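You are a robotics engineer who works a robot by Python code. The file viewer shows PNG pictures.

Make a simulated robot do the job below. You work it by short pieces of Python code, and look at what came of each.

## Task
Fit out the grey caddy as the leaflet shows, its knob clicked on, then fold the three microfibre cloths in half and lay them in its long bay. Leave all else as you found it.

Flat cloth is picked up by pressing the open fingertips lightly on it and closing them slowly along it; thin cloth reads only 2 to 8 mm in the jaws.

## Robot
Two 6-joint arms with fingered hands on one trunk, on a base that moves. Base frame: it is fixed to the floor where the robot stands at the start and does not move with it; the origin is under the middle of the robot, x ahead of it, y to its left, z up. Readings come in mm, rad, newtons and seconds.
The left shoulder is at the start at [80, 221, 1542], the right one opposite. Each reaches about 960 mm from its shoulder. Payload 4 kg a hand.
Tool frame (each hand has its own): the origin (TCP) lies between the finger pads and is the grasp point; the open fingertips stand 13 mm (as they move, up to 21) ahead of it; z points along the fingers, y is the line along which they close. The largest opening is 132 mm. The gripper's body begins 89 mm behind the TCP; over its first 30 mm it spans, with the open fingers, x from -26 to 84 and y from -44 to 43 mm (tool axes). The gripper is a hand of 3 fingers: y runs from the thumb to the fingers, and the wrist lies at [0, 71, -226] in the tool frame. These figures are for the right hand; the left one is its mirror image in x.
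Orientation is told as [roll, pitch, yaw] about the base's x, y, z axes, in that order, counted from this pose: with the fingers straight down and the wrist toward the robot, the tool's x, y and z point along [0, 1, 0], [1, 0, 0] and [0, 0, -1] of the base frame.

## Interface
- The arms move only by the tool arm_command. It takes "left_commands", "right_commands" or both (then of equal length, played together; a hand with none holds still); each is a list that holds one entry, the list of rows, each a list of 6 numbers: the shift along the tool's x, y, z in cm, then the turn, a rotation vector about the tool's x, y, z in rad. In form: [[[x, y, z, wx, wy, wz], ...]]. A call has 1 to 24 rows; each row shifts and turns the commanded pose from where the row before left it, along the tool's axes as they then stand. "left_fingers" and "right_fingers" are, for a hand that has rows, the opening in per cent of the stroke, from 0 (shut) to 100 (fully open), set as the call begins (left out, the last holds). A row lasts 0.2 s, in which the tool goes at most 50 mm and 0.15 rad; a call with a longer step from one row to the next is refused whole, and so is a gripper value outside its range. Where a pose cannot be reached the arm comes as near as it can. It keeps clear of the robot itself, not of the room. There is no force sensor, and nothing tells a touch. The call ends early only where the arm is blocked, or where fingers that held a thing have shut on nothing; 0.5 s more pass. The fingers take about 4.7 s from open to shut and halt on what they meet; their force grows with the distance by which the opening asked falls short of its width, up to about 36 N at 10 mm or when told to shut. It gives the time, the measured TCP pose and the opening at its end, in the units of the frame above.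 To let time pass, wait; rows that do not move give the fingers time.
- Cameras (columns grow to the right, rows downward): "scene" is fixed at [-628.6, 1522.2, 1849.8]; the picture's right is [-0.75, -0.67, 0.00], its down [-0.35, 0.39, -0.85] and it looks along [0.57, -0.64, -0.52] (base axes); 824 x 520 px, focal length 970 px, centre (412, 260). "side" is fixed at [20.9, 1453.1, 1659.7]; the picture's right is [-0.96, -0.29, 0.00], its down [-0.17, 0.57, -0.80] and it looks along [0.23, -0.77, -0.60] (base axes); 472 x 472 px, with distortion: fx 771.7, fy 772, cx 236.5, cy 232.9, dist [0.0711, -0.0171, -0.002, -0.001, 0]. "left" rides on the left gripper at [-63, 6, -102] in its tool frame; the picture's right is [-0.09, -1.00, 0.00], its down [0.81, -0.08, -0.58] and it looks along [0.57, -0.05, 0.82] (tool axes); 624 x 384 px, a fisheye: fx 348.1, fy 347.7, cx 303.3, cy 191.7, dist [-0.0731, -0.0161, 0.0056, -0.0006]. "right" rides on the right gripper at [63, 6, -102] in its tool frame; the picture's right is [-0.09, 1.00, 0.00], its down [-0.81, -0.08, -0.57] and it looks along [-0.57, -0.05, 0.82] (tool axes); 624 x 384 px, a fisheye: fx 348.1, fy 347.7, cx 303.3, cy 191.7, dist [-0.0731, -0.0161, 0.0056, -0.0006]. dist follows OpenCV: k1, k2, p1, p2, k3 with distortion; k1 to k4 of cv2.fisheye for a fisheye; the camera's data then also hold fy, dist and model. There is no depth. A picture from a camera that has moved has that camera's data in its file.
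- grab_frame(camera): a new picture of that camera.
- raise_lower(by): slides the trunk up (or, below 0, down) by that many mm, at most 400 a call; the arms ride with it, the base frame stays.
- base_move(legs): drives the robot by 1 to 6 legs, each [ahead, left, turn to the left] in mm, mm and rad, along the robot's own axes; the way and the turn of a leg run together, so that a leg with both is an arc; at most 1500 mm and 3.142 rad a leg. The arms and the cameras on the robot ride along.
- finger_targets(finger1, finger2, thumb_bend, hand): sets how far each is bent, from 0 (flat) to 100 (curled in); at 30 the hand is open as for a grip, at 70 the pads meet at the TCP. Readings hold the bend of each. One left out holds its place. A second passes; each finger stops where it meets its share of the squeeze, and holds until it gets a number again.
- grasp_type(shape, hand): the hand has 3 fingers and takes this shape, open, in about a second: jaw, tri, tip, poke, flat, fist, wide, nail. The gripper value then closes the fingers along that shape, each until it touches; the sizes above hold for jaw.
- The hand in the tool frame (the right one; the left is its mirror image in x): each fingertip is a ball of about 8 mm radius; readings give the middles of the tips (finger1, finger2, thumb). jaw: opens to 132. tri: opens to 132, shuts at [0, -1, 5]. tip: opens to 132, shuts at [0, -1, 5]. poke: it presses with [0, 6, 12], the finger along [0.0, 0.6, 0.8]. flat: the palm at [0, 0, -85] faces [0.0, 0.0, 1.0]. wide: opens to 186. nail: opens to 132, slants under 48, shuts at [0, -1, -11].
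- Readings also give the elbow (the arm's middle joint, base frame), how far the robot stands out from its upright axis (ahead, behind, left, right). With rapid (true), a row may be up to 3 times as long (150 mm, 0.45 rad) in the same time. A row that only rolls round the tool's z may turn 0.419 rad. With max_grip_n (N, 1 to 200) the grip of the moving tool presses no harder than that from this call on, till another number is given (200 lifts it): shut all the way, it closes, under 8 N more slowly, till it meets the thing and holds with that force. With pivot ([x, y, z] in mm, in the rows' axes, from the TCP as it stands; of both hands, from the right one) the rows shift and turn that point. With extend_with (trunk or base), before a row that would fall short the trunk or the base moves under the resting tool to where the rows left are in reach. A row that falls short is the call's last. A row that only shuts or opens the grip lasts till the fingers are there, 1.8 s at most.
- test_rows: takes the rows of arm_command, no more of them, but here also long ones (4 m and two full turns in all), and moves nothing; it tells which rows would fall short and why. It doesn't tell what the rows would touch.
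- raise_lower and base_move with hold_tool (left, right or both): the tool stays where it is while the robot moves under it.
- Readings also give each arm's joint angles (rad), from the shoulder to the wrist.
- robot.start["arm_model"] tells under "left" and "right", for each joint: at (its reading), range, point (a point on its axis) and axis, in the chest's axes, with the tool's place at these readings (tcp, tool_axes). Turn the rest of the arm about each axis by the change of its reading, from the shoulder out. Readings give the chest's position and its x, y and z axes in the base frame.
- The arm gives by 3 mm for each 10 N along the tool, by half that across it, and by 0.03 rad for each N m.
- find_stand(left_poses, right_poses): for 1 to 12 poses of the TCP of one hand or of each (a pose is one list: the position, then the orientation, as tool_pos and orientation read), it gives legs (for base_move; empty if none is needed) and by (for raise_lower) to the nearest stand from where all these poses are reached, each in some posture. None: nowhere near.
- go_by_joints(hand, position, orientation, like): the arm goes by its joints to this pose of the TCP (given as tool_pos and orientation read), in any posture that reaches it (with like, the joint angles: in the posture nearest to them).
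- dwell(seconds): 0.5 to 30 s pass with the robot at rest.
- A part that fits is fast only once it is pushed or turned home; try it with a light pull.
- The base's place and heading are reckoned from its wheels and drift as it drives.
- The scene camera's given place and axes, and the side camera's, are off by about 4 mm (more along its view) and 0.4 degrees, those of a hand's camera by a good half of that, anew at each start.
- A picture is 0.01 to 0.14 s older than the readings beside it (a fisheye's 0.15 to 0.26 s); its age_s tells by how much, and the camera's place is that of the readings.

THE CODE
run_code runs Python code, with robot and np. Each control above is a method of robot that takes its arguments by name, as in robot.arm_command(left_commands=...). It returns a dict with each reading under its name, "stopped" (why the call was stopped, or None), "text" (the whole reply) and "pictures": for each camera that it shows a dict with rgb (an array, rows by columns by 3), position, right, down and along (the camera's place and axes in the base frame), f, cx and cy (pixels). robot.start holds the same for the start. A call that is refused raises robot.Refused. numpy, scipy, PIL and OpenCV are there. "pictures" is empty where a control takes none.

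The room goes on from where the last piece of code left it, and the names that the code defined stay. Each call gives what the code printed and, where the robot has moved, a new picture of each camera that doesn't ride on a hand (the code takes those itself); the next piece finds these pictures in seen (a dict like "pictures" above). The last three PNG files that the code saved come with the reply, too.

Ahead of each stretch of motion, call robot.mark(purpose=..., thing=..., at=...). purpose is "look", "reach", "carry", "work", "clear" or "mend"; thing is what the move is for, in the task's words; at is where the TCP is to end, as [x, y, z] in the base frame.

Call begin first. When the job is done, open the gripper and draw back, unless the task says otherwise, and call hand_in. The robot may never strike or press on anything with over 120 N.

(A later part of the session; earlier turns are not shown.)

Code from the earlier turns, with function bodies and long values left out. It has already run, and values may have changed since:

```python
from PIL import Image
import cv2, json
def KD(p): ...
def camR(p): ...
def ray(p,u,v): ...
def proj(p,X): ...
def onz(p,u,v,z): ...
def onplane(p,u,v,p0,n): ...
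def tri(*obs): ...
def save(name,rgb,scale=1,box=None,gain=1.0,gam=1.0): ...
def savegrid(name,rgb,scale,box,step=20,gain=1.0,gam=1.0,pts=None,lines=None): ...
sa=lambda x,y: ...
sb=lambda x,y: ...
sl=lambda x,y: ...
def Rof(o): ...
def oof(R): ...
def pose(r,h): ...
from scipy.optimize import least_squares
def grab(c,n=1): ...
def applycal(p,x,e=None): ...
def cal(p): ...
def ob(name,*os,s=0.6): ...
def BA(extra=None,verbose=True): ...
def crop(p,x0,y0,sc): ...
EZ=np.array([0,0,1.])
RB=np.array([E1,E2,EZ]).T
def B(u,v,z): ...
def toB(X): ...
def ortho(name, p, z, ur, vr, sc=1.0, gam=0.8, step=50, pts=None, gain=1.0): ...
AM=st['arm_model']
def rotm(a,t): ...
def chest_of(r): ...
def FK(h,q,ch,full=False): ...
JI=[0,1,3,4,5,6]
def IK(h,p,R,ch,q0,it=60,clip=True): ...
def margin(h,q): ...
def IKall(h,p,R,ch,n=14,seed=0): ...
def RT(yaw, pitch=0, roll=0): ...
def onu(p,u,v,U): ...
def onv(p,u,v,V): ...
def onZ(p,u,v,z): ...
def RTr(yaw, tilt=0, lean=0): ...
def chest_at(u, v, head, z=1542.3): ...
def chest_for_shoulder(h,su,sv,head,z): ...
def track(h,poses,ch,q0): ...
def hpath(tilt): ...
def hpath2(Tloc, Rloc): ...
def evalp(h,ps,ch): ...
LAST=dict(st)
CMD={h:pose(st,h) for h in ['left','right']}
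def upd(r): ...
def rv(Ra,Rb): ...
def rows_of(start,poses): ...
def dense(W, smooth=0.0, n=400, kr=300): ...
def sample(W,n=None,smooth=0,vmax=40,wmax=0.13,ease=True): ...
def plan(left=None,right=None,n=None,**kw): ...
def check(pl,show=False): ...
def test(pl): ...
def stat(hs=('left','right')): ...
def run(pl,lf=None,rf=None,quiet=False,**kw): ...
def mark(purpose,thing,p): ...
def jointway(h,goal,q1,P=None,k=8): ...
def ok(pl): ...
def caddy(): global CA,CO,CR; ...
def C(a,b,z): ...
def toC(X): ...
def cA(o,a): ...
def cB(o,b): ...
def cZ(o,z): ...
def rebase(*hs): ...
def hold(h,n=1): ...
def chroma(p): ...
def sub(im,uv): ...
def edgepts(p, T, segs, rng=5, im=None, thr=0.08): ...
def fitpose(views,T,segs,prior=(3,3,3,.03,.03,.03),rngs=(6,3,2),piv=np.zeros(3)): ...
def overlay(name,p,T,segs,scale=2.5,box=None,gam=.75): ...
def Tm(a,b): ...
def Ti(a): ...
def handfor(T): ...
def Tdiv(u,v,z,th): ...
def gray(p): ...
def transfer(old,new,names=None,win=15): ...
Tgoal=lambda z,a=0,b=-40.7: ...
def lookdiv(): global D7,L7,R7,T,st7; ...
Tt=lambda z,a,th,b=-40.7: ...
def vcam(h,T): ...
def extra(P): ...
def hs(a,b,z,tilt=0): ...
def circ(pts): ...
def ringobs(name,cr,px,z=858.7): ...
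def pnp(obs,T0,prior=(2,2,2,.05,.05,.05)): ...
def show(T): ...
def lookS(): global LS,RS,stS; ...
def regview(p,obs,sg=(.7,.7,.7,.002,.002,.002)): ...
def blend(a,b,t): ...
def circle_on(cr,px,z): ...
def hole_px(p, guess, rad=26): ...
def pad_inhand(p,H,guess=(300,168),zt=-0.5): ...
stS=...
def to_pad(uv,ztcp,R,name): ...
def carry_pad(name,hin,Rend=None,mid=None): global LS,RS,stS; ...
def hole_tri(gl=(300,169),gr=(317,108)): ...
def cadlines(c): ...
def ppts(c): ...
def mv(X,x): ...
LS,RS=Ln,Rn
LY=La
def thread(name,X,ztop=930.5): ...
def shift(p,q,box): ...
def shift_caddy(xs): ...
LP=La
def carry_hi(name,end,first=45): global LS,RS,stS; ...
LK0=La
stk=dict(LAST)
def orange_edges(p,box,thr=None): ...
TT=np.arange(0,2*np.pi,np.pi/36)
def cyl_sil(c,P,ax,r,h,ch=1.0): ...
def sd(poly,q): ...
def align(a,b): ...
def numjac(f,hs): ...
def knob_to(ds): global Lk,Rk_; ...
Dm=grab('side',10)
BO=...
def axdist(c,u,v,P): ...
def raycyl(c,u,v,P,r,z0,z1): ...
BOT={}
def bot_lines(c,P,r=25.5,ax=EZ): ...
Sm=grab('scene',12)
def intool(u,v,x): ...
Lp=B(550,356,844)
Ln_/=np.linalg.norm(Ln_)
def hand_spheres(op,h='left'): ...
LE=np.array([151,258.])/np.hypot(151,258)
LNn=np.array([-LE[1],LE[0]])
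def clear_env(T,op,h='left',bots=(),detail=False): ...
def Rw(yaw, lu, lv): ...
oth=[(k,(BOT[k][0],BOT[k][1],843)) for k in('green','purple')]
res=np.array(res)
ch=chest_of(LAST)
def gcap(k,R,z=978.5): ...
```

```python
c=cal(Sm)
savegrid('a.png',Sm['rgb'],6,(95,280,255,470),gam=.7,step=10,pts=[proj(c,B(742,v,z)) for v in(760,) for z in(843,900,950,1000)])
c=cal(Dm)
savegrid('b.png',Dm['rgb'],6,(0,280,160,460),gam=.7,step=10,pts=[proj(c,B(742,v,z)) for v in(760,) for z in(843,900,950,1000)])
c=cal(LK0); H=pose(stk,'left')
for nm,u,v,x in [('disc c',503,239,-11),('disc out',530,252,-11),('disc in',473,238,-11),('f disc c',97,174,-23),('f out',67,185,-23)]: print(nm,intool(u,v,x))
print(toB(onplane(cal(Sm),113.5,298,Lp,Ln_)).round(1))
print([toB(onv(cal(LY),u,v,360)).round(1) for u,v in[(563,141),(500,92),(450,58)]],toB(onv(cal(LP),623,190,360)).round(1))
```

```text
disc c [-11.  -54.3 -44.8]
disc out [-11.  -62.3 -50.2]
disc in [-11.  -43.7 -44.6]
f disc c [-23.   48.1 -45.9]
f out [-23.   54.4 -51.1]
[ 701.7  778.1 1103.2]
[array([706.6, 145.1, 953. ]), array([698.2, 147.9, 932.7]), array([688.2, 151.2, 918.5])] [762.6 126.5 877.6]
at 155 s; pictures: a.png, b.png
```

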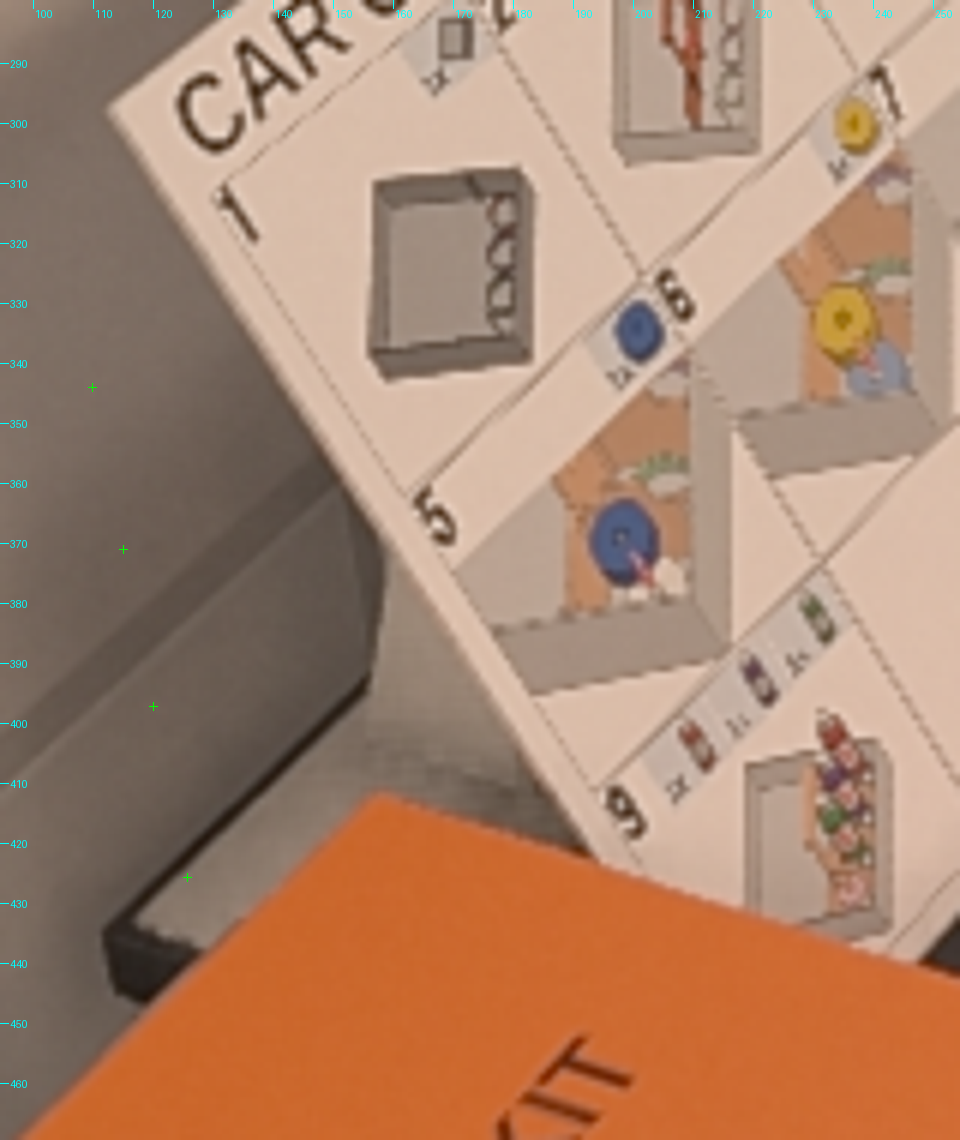

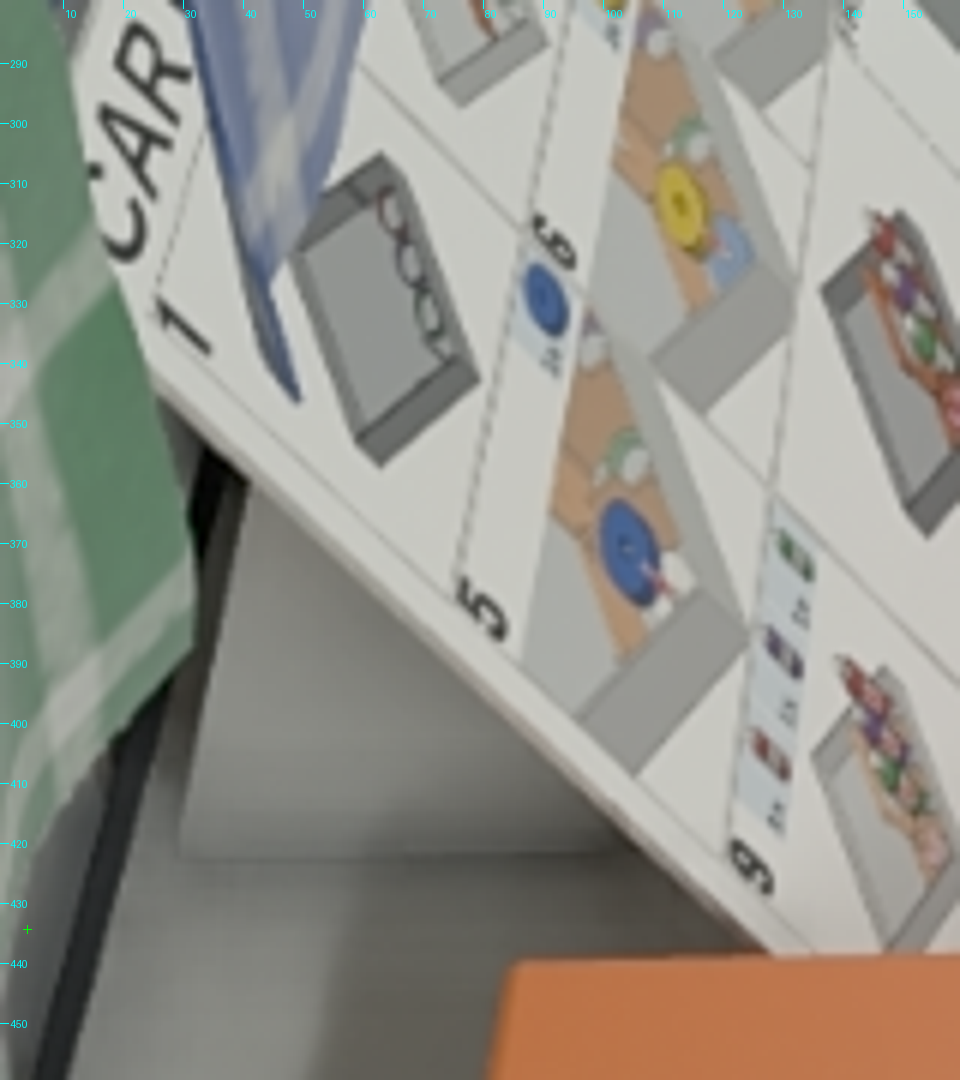

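```python
print('left end',toB(tri((cal(Sm),155,394),(cal(Dm),30,422))[0]).round(0),tri((cal(Sm),155,394),(cal(Dm),30,422))[1],toB(onz(cal(Dm),30,422,843)).round(0),toB(onz(cal(Dm),41,360,843)).round(0))
def hand_spheres(op,h='left'):
    t=op/2+8; S=[]
    def cap(a,b,ra,rb,n=4):
        for k in np.linspace(0,1,n): S.append([*(np.array(a)*(1-k)+np.array(b)*k),ra*(1-k)+rb*k])
    for x,sg in((-12,1),(12,1),(0,-1)):
        kn=(37 if sg>0 else 42)+op*.3; d=(x,sg*(t+(kn-t)*.5+1),-15)
        cap((x,sg*t,5),d,8.5,9.5,3); cap(d,(x,sg*kn,-45),9.5,11.5,4); cap((x,sg*kn,-45),(x,sg*28,-100),11.5,12,5)
    sx=-1 if h=='left' else 1
    S+=[[0,15,-118,30],[0,-15,-118,30],[sx*68,6,-107,18],[sx*45,6,-115,11],[sx*50,6,-135,12],[0,20,-160,36],[0,45,-195,40],[0,71,-226,50]]
    return np.array(S,float)
def clear_env(T,op,h='left',bots=(),detail=False):
    S=hand_spheres(op,h); X=(T[0]+S[:,:3]@T[1].T)@RB; r=S[:,3]; d={}
    d['wall']=(756-X[:,0]-r).min()
    q=X[:,[0,2]]-[550,844]; sN=q@LNn; sE=q@LE
    dd=np.hypot(np.maximum(np.abs(sN+2)-2,0),np.maximum(sE-300,0))
    d['leaf']=(np.hypot(np.maximum(357-X[:,1],0),dd)-r).min()
    for k,(u,v,z0) in bots:
        rr=np.hypot(X[:,0]-u,X[:,1]-v); z=X[:,2]-z0
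        d[k]=(np.minimum(np.hypot(np.maximum(rr-27.5,0),np.maximum(z-112,0)),np.hypot(np.maximum(rr-15,0),np.maximum(z-146,0)))-r).min()
    return {k:round(float(v),1) for k,v in d.items()} if detail else min(d.values())
res=[]
for yaw in np.arange(3.6,4.8,.05):
    for t in (-.2,-.1,0,.1,.2):
        for ln in (0,.05,.1,.15,.2):
            R=RTr(yaw,t,ln); T=gcap('red',R)
            res.append((min(clear_env((T[0]+[0,0,z],R),38,'left',oth) for z in range(0,160,12)),yaw,t,ln))
res=np.array(res)
for ln in (0,.05,.1,.15,.2):
    q=res[(res[:,3]==ln)]; print(ln,q[np.argsort(-q[:,0])[:6]].round(2).tolist())
```

```text
left end [725. 708. 866.] [5.5, 5.5] [732. 695. 843.] [738. 584. 843.]
0 [[3.45, 4.35, -0.1, 0.0], [2.92, 4.3, -0.1, 0.0], [2.43, 4.25, -0.1, 0.0], [1.98, 4.2, -0.1, 0.0], [1.59, 4.15, -0.1, 0.0], [1.32, 3.95, 0.0, 0.0]]
0.05 [[5.56, 4.35, -0.1, 0.05], [5.32, 4.3, -0.1, 0.05], [5.11, 4.25, -0.1, 0.05], [4.94, 4.2, -0.1, 0.05], [4.81, 4.15, -0.1, 0.05], [4.72, 4.1, -0.1, 0.05]]
0.1 [[8.07, 4.15, -0.1, 0.1], [7.93, 4.2, -0.1, 0.1], [7.91, 4.05, 0.0, 0.1], [7.83, 4.25, -0.1, 0.1], [7.77, 4.1, 0.0, 0.1], [7.76, 4.3, -0.1, 0.1]]
0.15 [[12.28, 4.1, 0.0, 0.15], [11.17, 4.15, 0.0, 0.15], [10.96, 4.2, -0.1, 0.15], [10.58, 4.25, -0.1, 0.15], [10.4, 4.05, 0.0, 0.15], [9.58, 4.3, -0.1, 0.15]]
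0.2 [[12.43, 4.1, 0.0, 0.2], [12.19, 4.05, 0.0, 0.2], [10.71, 4.15, -0.1, 0.2], [10.69, 4.15, 0.0, 0.2], [10.6, 4.25, -0.1, 0.2], [10.53, 4.2, -0.1, 0.2]]
at 155 s; pictures: none, as the robot has not moved
```

```python
Rr=RTr(4.1,0,.15); Tg=gcap('red',Rr,978); print(toB(Tg[0]),clear_env(Tg,38,'left',oth,True))
for dy in (-1.4,-1.2,-1.0,-.8,-.6):
    R2=rotm(EZ,dy)@Rr
    for z in (985,1140):
        T2=(C(113.5,-94.8,z),R2); print(dy,z,[(q[JI].round(2).tolist()) for q in IKall('left',*T2,ch,8) if q[5]<0])
H=CMD['left']
top=(Tg[0]+B(-8,-8,150),Rr)
W=[(H[0]+CR@np.array([-4,3,45.]),blend(H,(0,RT(2.25)),.5)[1]),(C(-120,-40,1025),RT(2.45)),(B(450,80,1085),RTr(3.2,0,.05)),(B(630,250,1135),RTr(3.9,0,.13)),(Tg[0]+B(-10,-10,120),Rr),(Tg[0]+B(-2,-2,45),Rr)]
pl=plan(left=W,smooth=30,vmax=46); check(pl,True)
ps=sample([CMD['left']]+W,120,smooth=30); 
cl_=[clear_env(T,38,'left',oth+[('red',(BOT['red'][0],BOT['red'][1],843))],True) for T in ps]
print({k:min(d[k] for d in cl_) for k in cl_[0]})
```

```text
[705.733 316.578 982.674] {'wall': 12.3, 'leaf': 12.7, 'green': 14.4, 'purple': 99.0}
-1.4 985 [[-0.58, 0.38, 1.27, -0.44, -0.91, -2.54]]
-1.4 1140 [[-0.58, 0.45, 1.61, -0.35, -1.29, -2.72]]
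-1.2 985 [[-0.61, 0.41, 1.22, -0.6, -1.01, -2.29]]
-1.2 1140 [[-0.61, 0.48, 1.57, -0.51, -1.36, -2.52]]
-1.0 985 [[-0.64, 0.46, 1.15, -0.72, -1.12, -2.06]]
-1.0 1140 [[-0.64, 0.52, 1.5, -0.64, -1.45, -2.34]]
-0.8 985 [[-0.66, 0.52, 1.05, -0.8, -1.25, -1.87]]
-0.8 1140 [[-0.66, 0.57, 1.43, -0.75, -1.56, -2.17]]
-0.6 985 [[-0.67, 0.59, 0.93, -0.84, -1.37, -1.68]]
-0.6 1140 [[-0.67, 0.62, 1.33, -0.82, -1.67, -2.0]]
left rows 21 margin 0.19 max dq 0.17 end q [ 0.41  0.34  1.45 -0.65 -1.24 -2.23] wrist max u 644
    [ 331. -271.  960.] [-0.88  0.15  1.56 -0.17 -1.11 -2.82]
    [ 327. -252.  996.] [-0.9   0.09  1.74 -0.24 -1.21 -2.74]
    [ 325. -222. 1020.] [-0.91  0.03  1.88 -0.33 -1.3  -2.64]
    [ 338. -183. 1032.] [-0.86 -0.04  1.99 -0.37 -1.35 -2.6 ]
    [ 355. -143. 1040.] [-0.79 -0.11  2.08 -0.39 -1.37 -2.58]
    [ 372. -104. 1048.] [-0.7  -0.16  2.16 -0.4  -1.39 -2.58]
    [ 389.  -64. 1056.] [-0.6  -0.21  2.22 -0.4  -1.4  -2.58]
    [ 405.  -25. 1064.] [-0.49 -0.25  2.28 -0.4  -1.41 -2.6 ]
    [ 422.   15. 1072.] [-0.36 -0.27  2.32 -0.38 -1.41 -2.63]
    [ 439.   55. 1080.] [-0.22 -0.28  2.35 -0.36 -1.41 -2.67]
    [ 462.   91. 1088.] [-0.09 -0.25  2.35 -0.35 -1.42 -2.7 ]
    [ 493.  120. 1097.] [ 0.01 -0.18  2.31 -0.37 -1.45 -2.7 ]
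    [ 524.  150. 1106.] [ 0.1  -0.1   2.26 -0.39 -1.47 -2.68]
    [ 555.  179. 1114.] [ 0.18 -0.02  2.2  -0.43 -1.49 -2.65]
    [ 586.  209. 1123.] [ 0.24  0.07  2.12 -0.47 -1.51 -2.61]
    [ 618.  238. 1131.] [ 0.29  0.17  2.02 -0.52 -1.52 -2.56]
    [ 649.  267. 1126.] [ 0.34  0.25  1.89 -0.56 -1.49 -2.49]
    [ 680.  293. 1110.] [ 0.38  0.32  1.73 -0.6  -1.44 -2.4 ]
    [ 698.  309. 1077.] [ 0.4   0.35  1.58 -0.63 -1.36 -2.31]
    [ 702.  313. 1045.] [ 0.41  0.34  1.5  -0.64 -1.28 -2.26]
    [ 704.  315. 1028.] [ 0.41  0.34  1.45 -0.65 -1.24 -2.23]
{'wall': 14.3, 'leaf': 11.5, 'green': 38.2, 'purple': 114.7, 'red': 24.9}
at 155 s; pictures: none, as the robot has not moved
```

```python
if ok(pl):
    mark('reach','red bottle',Tg[0]); run(pl,lf=29)
    La=grab('left',6); c=cal(La)
    def bot_lines(c,P,r=27.3,ax=EZ):
        e1=np.cross(ax,[1,0,0]); e1/=np.linalg.norm(e1); e2=np.cross(ax,e1)
        return [[proj(c,P+ax*z+rr*(e1*np.cos(t)+e2*np.sin(t))) for t in np.linspace(0,2*np.pi,37)] for z,rr in((0,r),(106,r),(125,14.7),(146,14.7))]
    savegrid('a.png',La['rgb'],2.5,(0,0,624,384),gam=.7,step=20,lines=sum([bot_lines(c,B(*BOT[k][:2],843)) for k in BOT],[]))
```

```text
left at [ 703.1  314.7 1026.9] err [-0.6  0.1 -0.8] rot err [0.    0.006 0.002] open 39.5 q [ 0.41  0.33  1.47 -0.65 -1.25 -2.24]
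t 160.2 chest [2.5, 0.7, 1542.3] stopped None
at 160 s; pictures: scene, side, a.png
```

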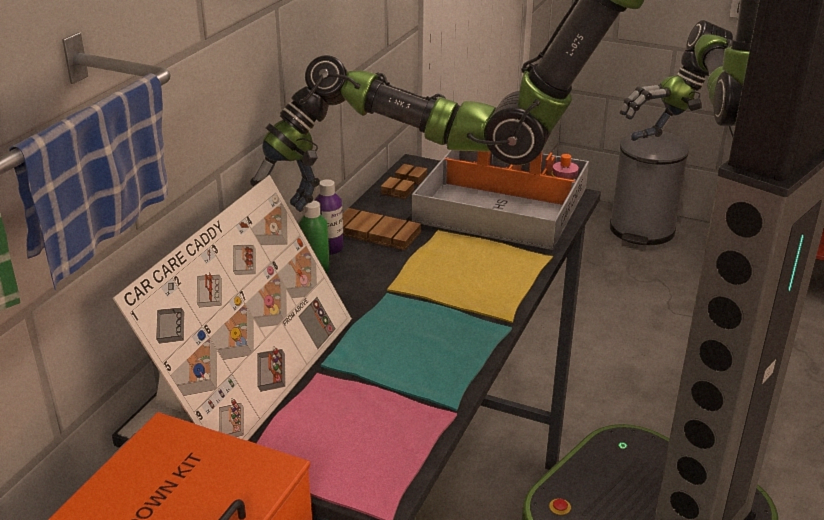

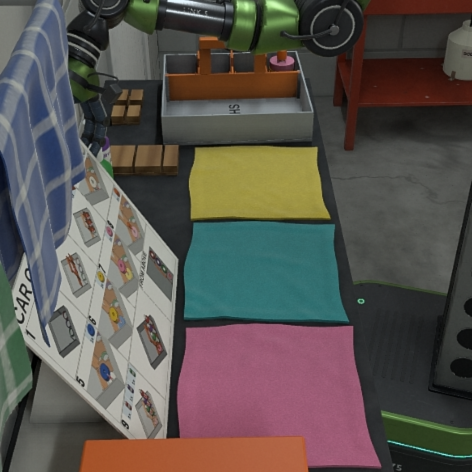

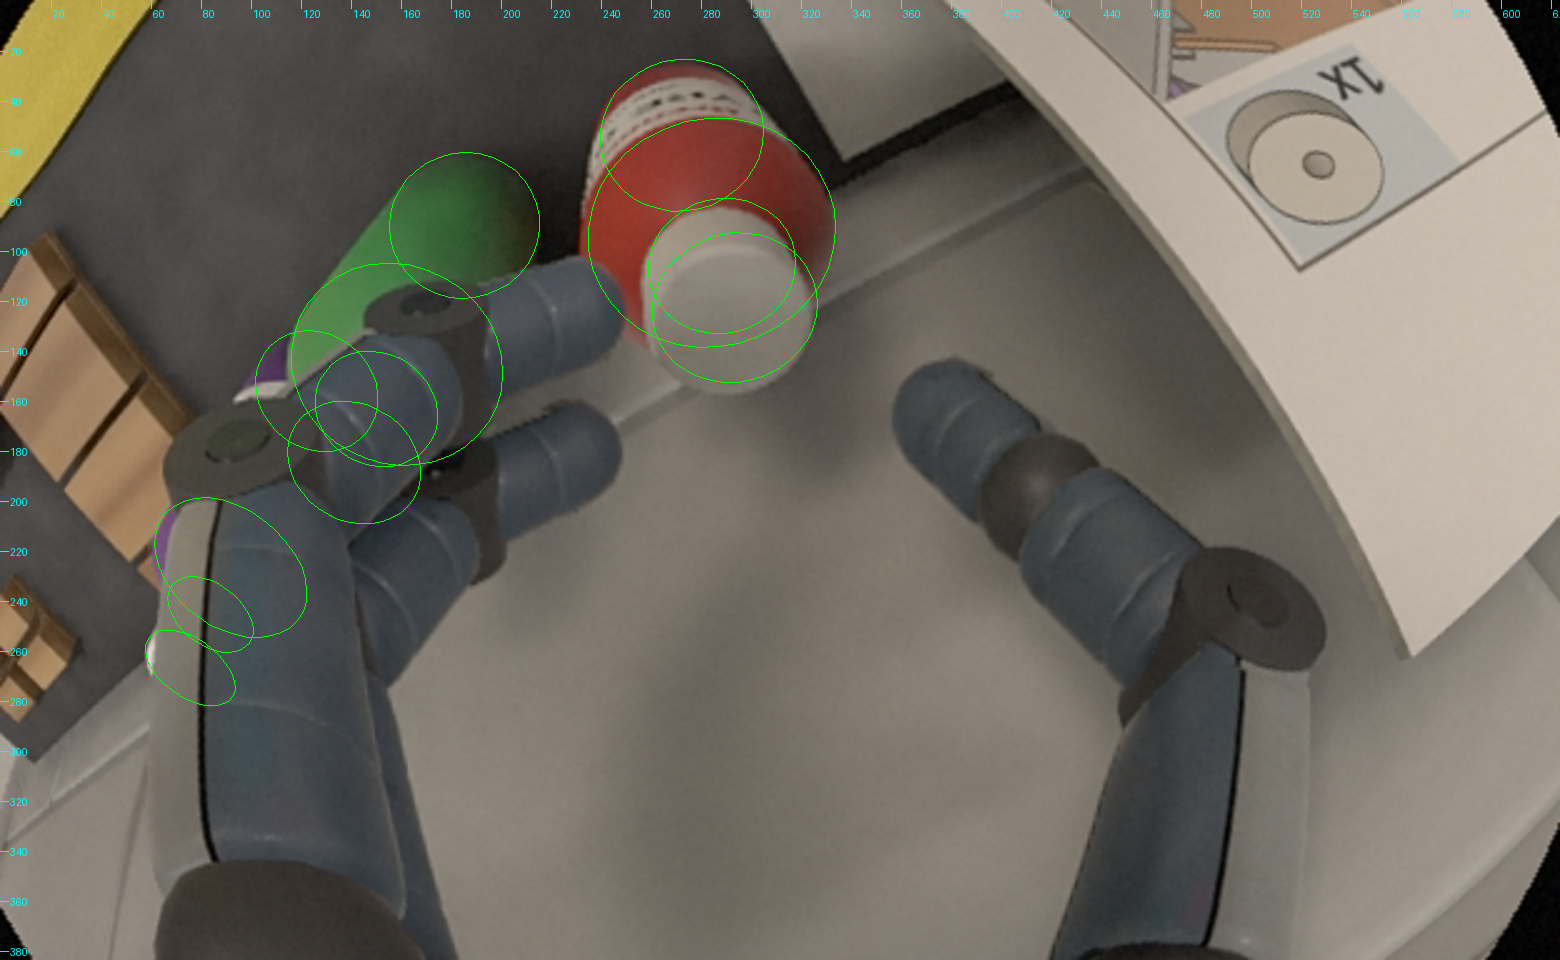

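```python
LR0=La; c=cal(LR0)
capE=np.array([(256,118),(257.5,135),(266,149),(290,157),(312,150),(324,135),(326,120),(318,98),(304,85.5),(287,82),(266,90),(258,104)])
bodyE=np.array([(231.5,97),(233,80),(238,57),(252,33),(274,24),(296,33),(318,56),(332,80),(333,100)])
def f(x): return np.r_[sd(cyl_sil(c,B(x[0],x[1],968),EZ,x[2],x[3]),capE),sd(cyl_sil(c,B(x[0],x[1],843),EZ,x[4],x[5],.1),bodyE)*.7,(x[3]-21)/1,(x[5]-106)/3]
s=least_squares(f,[705,316,14.7,21,27.3,106],jac=numjac(f,[.1]*6)); print(s.x.round(1),s.fun.round(1))
print('leaf corner',toB(onplane(c,563,263,Lp,Ln_)).round(1),toB(tri((c,563,263),(cal(Sm),269.5,176))[0]).round(1))
BOT['red']=np.array([s.x[0],s.x[1],27.3]); Tg=gcap('red',Rr,978.5); print(clear_env(Tg,38,'left',oth,True))
```

```text
[707.1 314.3  15.7  20.4  28.7 104.2] [ 0.3  0.5  0.5 -0.3 -0.3 -0.4 -0.3  1.4 -0.3 -0.5  0.1 -0.9  0.2  0.5 -0.6 -1.2  0.3  0.   1.  -0.1 -0.5 -0.6 -0.6]
leaf corner [ 702.5  360.4 1104.6] [ 698.5  359.4 1104.1]
{'wall': 10.5, 'leaf': 14.4, 'green': 13.3, 'purple': 97.3}
at 160 s; pictures: none, as the robot has not moved
```

```python
def bottle_sil(c,P,ax,prof):
    ax=ax/np.linalg.norm(ax); e1=np.cross(ax,[1,0,0]); e1/=np.linalg.norm(e1); e2=np.cross(ax,e1)
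    zz=np.array(prof); X=P+zz[:,None,0,None]*ax+zz[:,None,1,None]*(np.cos(TT)[None,:,None]*e1+np.sin(TT)[None,:,None]*e2)
    return cv2.convexHull(np.float32([proj(c,x) for x in X.reshape(-1,3)]))[:,0].astype(float)
def raysol(c,u,v,P,ax,prof):
    # signed distance (mm) from the ray to a convex solid of revolution
    o,d=axdist(c,u,v,P); d=d/np.linalg.norm(d); ax=ax/np.linalg.norm(ax); t=np.linspace(30,450,1400); X=o+t[:,None]*d-P; z=X@ax; r=np.linalg.norm(X-z[:,None]*ax,axis=1)
    pr=np.array([(prof[0][0],-50)]+list(prof)+[(prof[-1][0],-50)]); D=[]
    for a,b in zip(pr[:-1],pr[1:]):
        e=(b-a)/np.linalg.norm(b-a); D.append((z-a[0])*-e[1]+(r-a[1])*e[0])
    return np.max(D,0).min()
def f(x):
    P=B(x[0],x[1],843); body=[(0,x[2]-1.5),(1.5,x[2]),(x[3],x[2]),(x[4],x[6]-1)]; cp=[(x[4],x[6]),(x[5]-1,x[6]),(x[5],x[6]-1)]
    r=[raysol(cal(p),u,v,P,EZ,body)/.7 for p,q in BO['red'] for u,v in q]+[raysol(cal(LY),u,v,P,EZ,body)/.7 for u,v in[(601,288),(600,315),(595,335)]]+[raysol(cal(LY),u,v,P,EZ,cp)/.7 for u,v in[(594,339),(604,360),(560,361),(543,379)]]
    r+=[raysol(c,u,v,P,EZ,body)/.4 for u,v in bodyE]+[raysol(c,u,v,P,EZ,cp)/.3 for u,v in capE]
    return np.r_[r,(x[5]-146)/1.5,(x[4]-125)/1.5]
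s=least_squares(f,[706,315,27.3,106,125,146,15],jac=numjac(f,[.15]*7),loss='soft_l1'); print(s.x.round(1),s.fun.round(1)); BP=s.x
```

```text
[706.2 314.6  28.2 106.6 126.4 147.   15.5] [-0.8  1.5  0.8  1.   0.   0.7  0.9  0.3  0.8  0.4 -0.5 -0.5 -0.9 -8.6 -3.6  0.7  1.1 -1.1 -0.  -1.1  0.9  0.2  0.5  1.3 -1.5 -4.1  0.2 -0.2  2.
 -0.3 -1.1  0.7  1.   1.1 -0.1  0.  -0.3 -0.4  2.1 -0.8 -1.  -0.2 -1.3  0.6  1. ]
at 160 s; pictures: none, as the robot has not moved
```

```python
BOT['red']=np.array([706.2,314.6,28.]); Tg=gcap('red',Rr,979.5); Tg=(Tg[0]+B(.5,-.2,.6),Rr)
pl=plan(left=[Tg],vmax=20); check(pl); mark('reach','red bottle',Tg[0]); run(pl)
LR1=grab('left',6); sR1=dict(LAST)
run(hold('left',2),lf=0,max_grip_n=22)
LR2=grab('left',6); sR2=dict(LAST); print(LAST['left_fingertips'])
a=Image.new('RGB',(1400,900))
for i,p in enumerate([LR1,LR2]):
    savegrid('t.png',p['rgb'],3.5,(190,0,390,250),gam=.7,step=10); a.paste(Image.open('t.png'),(700*i,0))
a.save('a.png')
```

```text
left rows 4 margin 0.78 max dq 0.05 end q [ 0.41  0.34  1.33 -0.68 -1.14 -2.15] wrist max u 647
left at [706.5 315.4 983.7] err [-0.7  0.3 -1.1] rot err [0.    0.006 0.002] open 39.5 q [ 0.41  0.34  1.34 -0.68 -1.15 -2.16]
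t 161.6 chest [2.5, 0.6, 1542.3] stopped None
left at [706.5 315.5 984.5] err [-0.7  0.4 -0.3] rot err [0.    0.006 0.002] open 25.0 q [ 0.41  0.34  1.34 -0.68 -1.15 -2.16]
t 163.5 chest [2.4, 0.7, 1542.3] stopped None
[[-11.7, 20.5, 4.7], [11.6, 19.8, 4.7], [-0.3, -18.0, 3.3]]
at 164 s; pictures: scene, side, t.png, a.png
```

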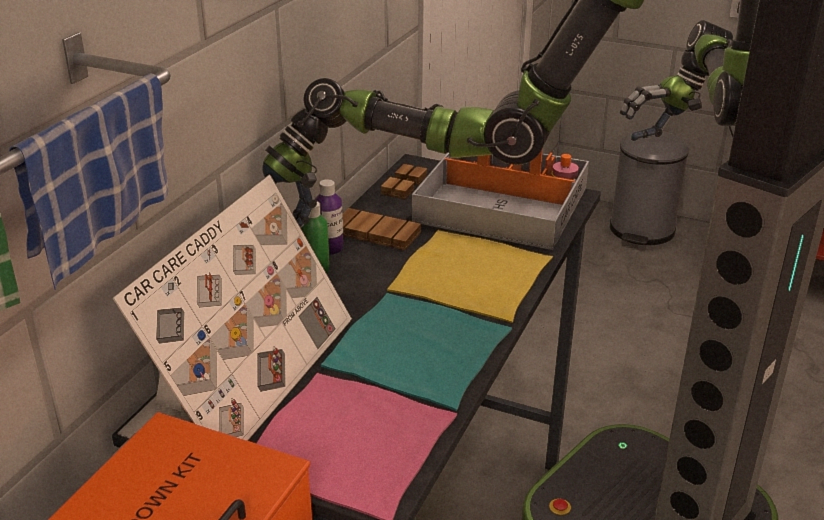

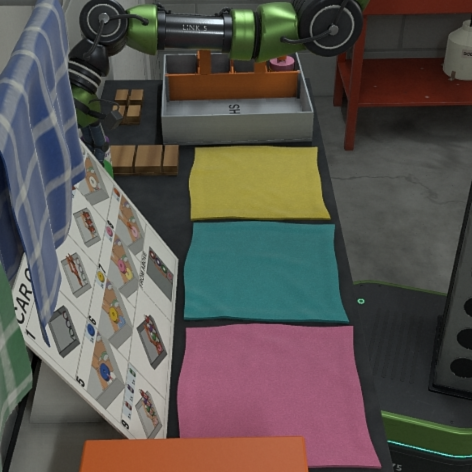

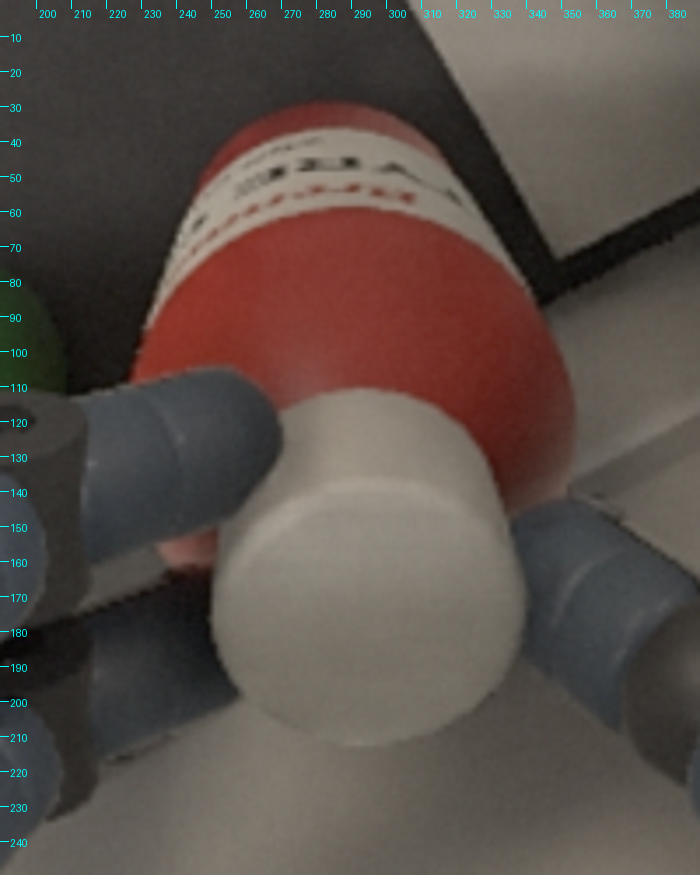

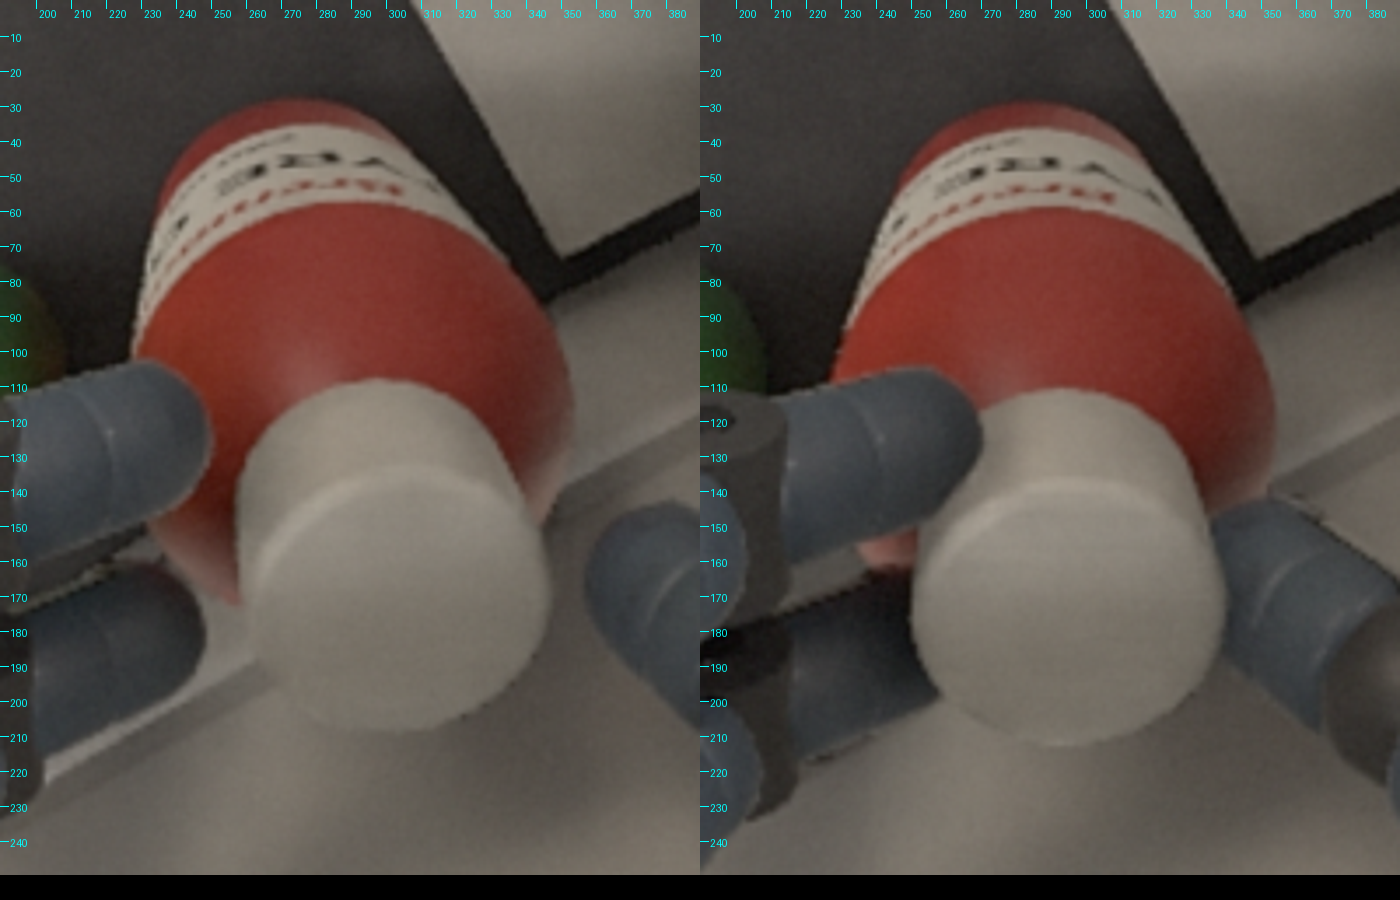

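```python
def bottle_fit(p,bodyE,capE,H,x0=None,extra=(),prof=None):
    c=cal(p); body=[(0,26.5),(1.5,28),(106.6,28),(126.4,14.5)]; cp=[(126.4,15.5),(146,15.5),(147,14.5)]
    def Pa(x):
        ax=H[1]@np.array([x[3],x[4],-1]); ax/=np.linalg.norm(ax); return H[0]+H[1]@x[:3]-ax*136.5,ax
    def f(x):
        P,ax=Pa(x); r=[raysol(c,u,v,P,ax,body)/.4 for u,v in bodyE]+[raysol(c,u,v,P,ax,cp)/.25 for u,v in capE]
        for p2,E in extra: r+=[raysol(cal(p2),u,v,P,ax,body)/.6 for u,v in E]
        return np.r_[r,(x[2]-4.5)/1.]
    s=least_squares(f,[0,2,4.5,0,-.08] if x0 is None else x0,jac=numjac(f,[.1,.1,.1,.002,.002]),x_scale=[1,1,1,.01,.01],loss='soft_l1')
    P,ax=Pa(s.x); print('in hand',s.x.round(3),'res',s.fun.round(1),'bottom C',toC(P).round(1),'axis',(ax@CR).round(3)); return P,ax,s.x
H=CMD['left']; Re=RTr(2.95,0,.09)
end=(C(113.5,-94.8,1080)-Re@[0,1.5,4.5],Re)
W=[(H[0]+B(-3,-3,80),H[1]),(H[0]+B(-8,-10,168),H[1]),(B(655,170,1155),RTr(3.75,0,.13)),(C(130,10,1152),RTr(3.2,0,.1)),(C(117,-82,1135),RTr(2.98,0,.09)),end]
pl=plan(left=W,smooth=22,vmax=44); pl['left'][-1:]=[blend(pl['left'][-2],end,.75),end]; check(pl,True)
ps=sample([CMD['left']]+W,150,smooth=22); cl_=[clear_env(T,26,'left',oth,True) for T in ps]; print({k:min(d[k] for d in cl_) for k in cl_[0]})
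bt=np.array([toB(T[0]+T[1]@[0,1.5,4.5]-[0,0,137]) for T in ps])
for k in('green','purple'): print(k,np.maximum(np.hypot(bt[:,0]-BOT[k][0],bt[:,1]-BOT[k][1])-np.where(bt[:,2]<965,56,44),bt[:,2]-990).min())
```

```text
left rows 21 margin 0.40 max dq 0.11 end q [-0.61  0.48  1.42 -0.52 -1.3  -2.42] wrist max u 647
    [ 706.  314. 1008.] [ 0.41  0.34  1.4  -0.67 -1.19 -2.19]
    [ 705.  313. 1050.] [ 0.4   0.35  1.51 -0.64 -1.29 -2.27]
    [ 703.  310. 1092.] [ 0.4   0.37  1.6  -0.63 -1.39 -2.34]
    [ 700.  307. 1134.] [ 0.39  0.4   1.68 -0.62 -1.48 -2.4 ]
    [ 690.  278. 1153.] [ 0.35  0.38  1.77 -0.61 -1.53 -2.46]
    [ 677.  238. 1154.] [ 0.28  0.34  1.85 -0.58 -1.54 -2.5 ]
    [ 664.  198. 1155.] [ 0.2   0.3   1.91 -0.56 -1.56 -2.53]
    [ 652.  157. 1155.] [ 0.13  0.27  1.95 -0.55 -1.57 -2.55]
    [ 641.  117. 1155.] [ 0.04  0.26  1.96 -0.55 -1.58 -2.54]
    [ 631.   76. 1154.] [-0.05  0.26  1.97 -0.56 -1.59 -2.53]
    [ 621.   35. 1154.] [-0.13  0.27  1.96 -0.57 -1.6  -2.52]
    [ 610.   -6. 1153.] [-0.21  0.28  1.94 -0.58 -1.61 -2.5 ]
    [ 600.  -47. 1153.] [-0.29  0.3   1.91 -0.58 -1.61 -2.49]
    [ 590.  -88. 1153.] [-0.37  0.33  1.86 -0.58 -1.6  -2.48]
    [ 579. -129. 1152.] [-0.44  0.36  1.81 -0.58 -1.59 -2.46]
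    [ 570. -170. 1150.] [-0.5   0.4   1.74 -0.57 -1.56 -2.46]
    [ 566. -211. 1143.] [-0.55  0.45  1.65 -0.54 -1.5  -2.47]
    [ 561. -251. 1131.] [-0.59  0.49  1.54 -0.51 -1.42 -2.47]
    [ 560. -261. 1101.] [-0.6   0.48  1.46 -0.51 -1.34 -2.44]
    [ 559. -264. 1089.] [-0.61  0.48  1.43 -0.52 -1.31 -2.43]
    [ 559. -265. 1085.] [-0.61  0.48  1.42 -0.52 -1.3  -2.42]
{'wall': 13.0, 'leaf': 13.8, 'green': 19.3, 'purple': 101.4}
green 16.964321569608074
purple 22.920609289367803
at 164 s; pictures: none, as the robot has not moved
```

```python
def ring_lines(c,a,z=859):
    return [[proj(c,C(a+r*np.cos(t),-94.8+r*np.sin(t),z)) for t in np.linspace(0,2*np.pi,49)] for r in (34,)]
def look_ring(a):
    global LS,RS,stS,SS,DS
    LS=grab('left',6); RS=grab('right',6); SS=grab('scene',8); DS=grab('side',8); stS=dict(LAST); RS['e']=np.array([.45,-.35,.28,0,.0005,0])
    savegrid('a.png',LS['rgb'],4.5,(180,0,410,230),gam=.7,step=10,lines=ring_lines(cal(LS),a),pts=ppts(cal(LS)))
    savegrid('b.png',RS['rgb'],3.5,(270,40,560,240),gam=.7,step=10,pts=[proj(cal(RS),C(a,-94.8,z)) for z in(945,1000,1050,1090)])
if ok(pl):
    mark('carry','red bottle',end[0]-[0,0,95]); run(pl); look_ring(113.5)
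```

```text
left at [ 559.5 -265.5 1083.6] err [ 0.2 -0.2 -1. ] rot err [-0.001  0.003  0.002] open 24.0 q [-0.61  0.47  1.44 -0.52 -1.31 -2.42]
t 169.1 chest [3.0, -1.4, 1542.3] stopped None
at 169 s; pictures: scene, side, a.png, b.png
```

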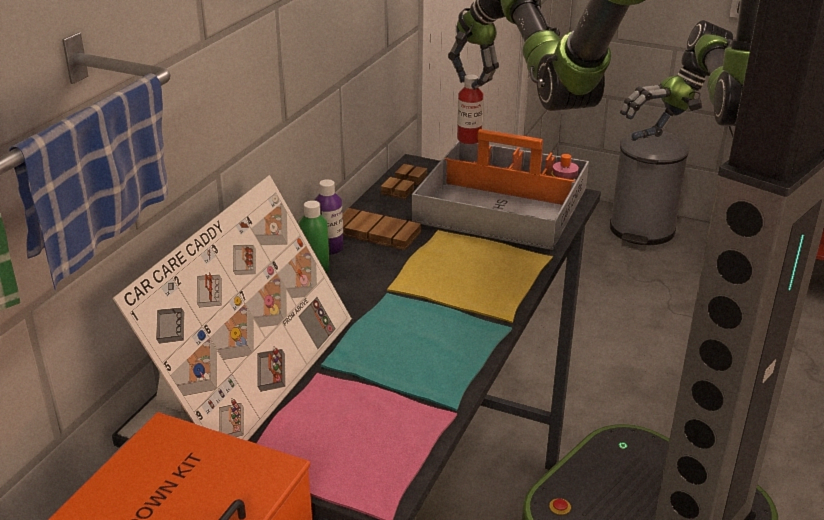

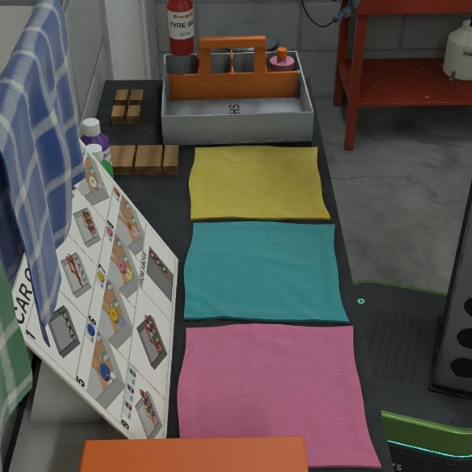

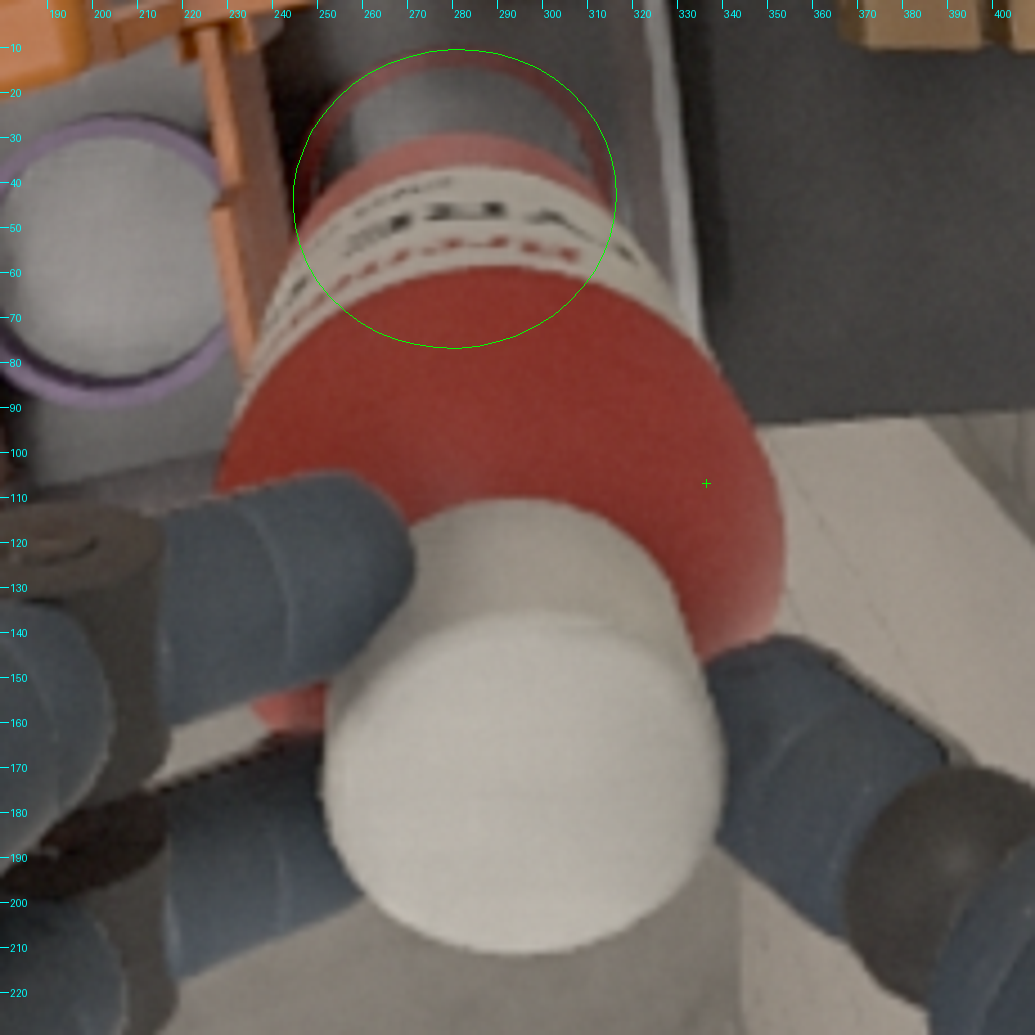

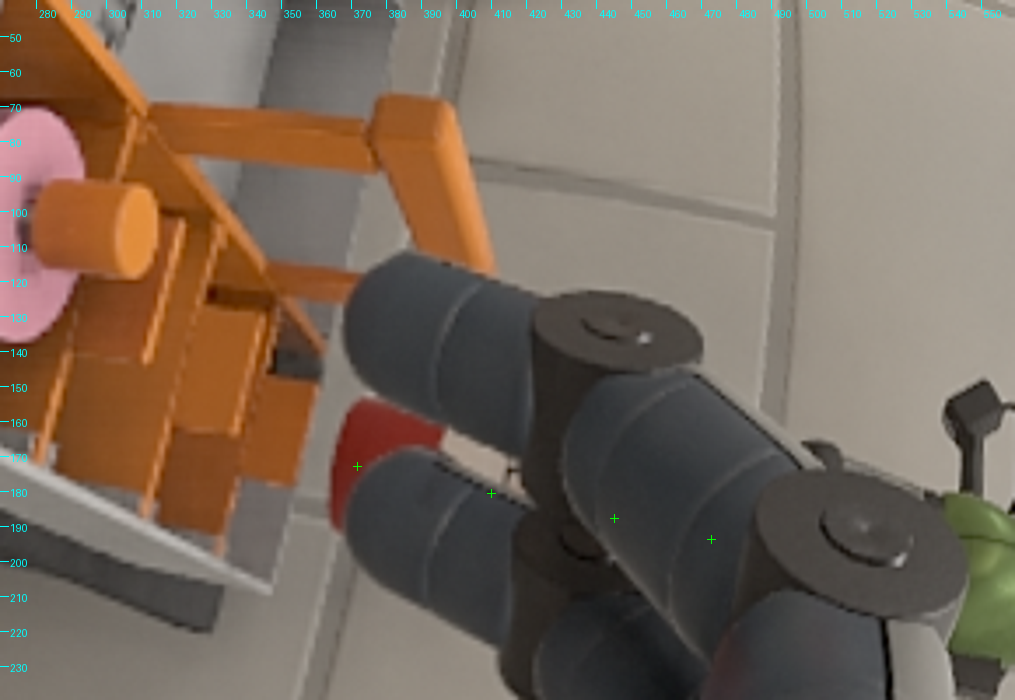

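```python
bE=[(228,106),(232,88),(238,68),(246,52),(257,38),(270,31),(283,29),(298,32),(311,41),(324,57),(338,80),(349,100),(354,120),(352,138),(236,157)]
cE=[(251,175),(254,190),(265,203),(280,210),(295,211.5),(315,207),(332,194),(340,172),(336,150),(330,131),(318,117),(296,110),(275,114),(252.5,155)]
H=pose(stS,'left'); P,ax,xin=bottle_fit(LS,bE,cE,H)
body=[(0,26.5),(1.5,28),(106.6,28),(126.4,14.5)]; cp=[(126.4,15.5),(146,15.5),(147,14.5)]
def sil2(p,P,ax): 
    return [list(s_)+[s_[0]] for s_ in (bottle_sil(cal(p),P,ax,body),bottle_sil(cal(p),P,ax,cp))]
savegrid('a.png',SS['rgb'],9,(440,60,510,170),gam=.7,step=10,lines=sil2(SS,P,ax),pts=ppts(cal(SS)))
savegrid('b.png',DS['rgb'],12,(150,0,215,70),gam=.7,step=10,lines=sil2(DS,P,ax),pts=ppts(cal(DS)))
savegrid('c.png',RS['rgb'],9,(335,135,435,225),gam=.7,step=10,lines=sil2(RS,P,ax),pts=ppts(cal(RS)))
```

```text
in hand [-0.043  2.911  4.093 -0.001 -0.088] res [ 0.   1.9  3.  -0.5 -0.3  0.   0.1 -0.1 -0.7  1.5  0.4 -0.2  0.6  1.6  0.7 -1.8 -0.4  0.4  0.4  0.1 -0.2 -1.  -2.6 -1.1  0.3  0.3  0.1 -0.1 -2.2
 -0.4] bottom C [112.2 -95.1 942.8] axis [0.001 0.003 1.   ]
at 169 s; pictures: a.png, b.png, c.png
```

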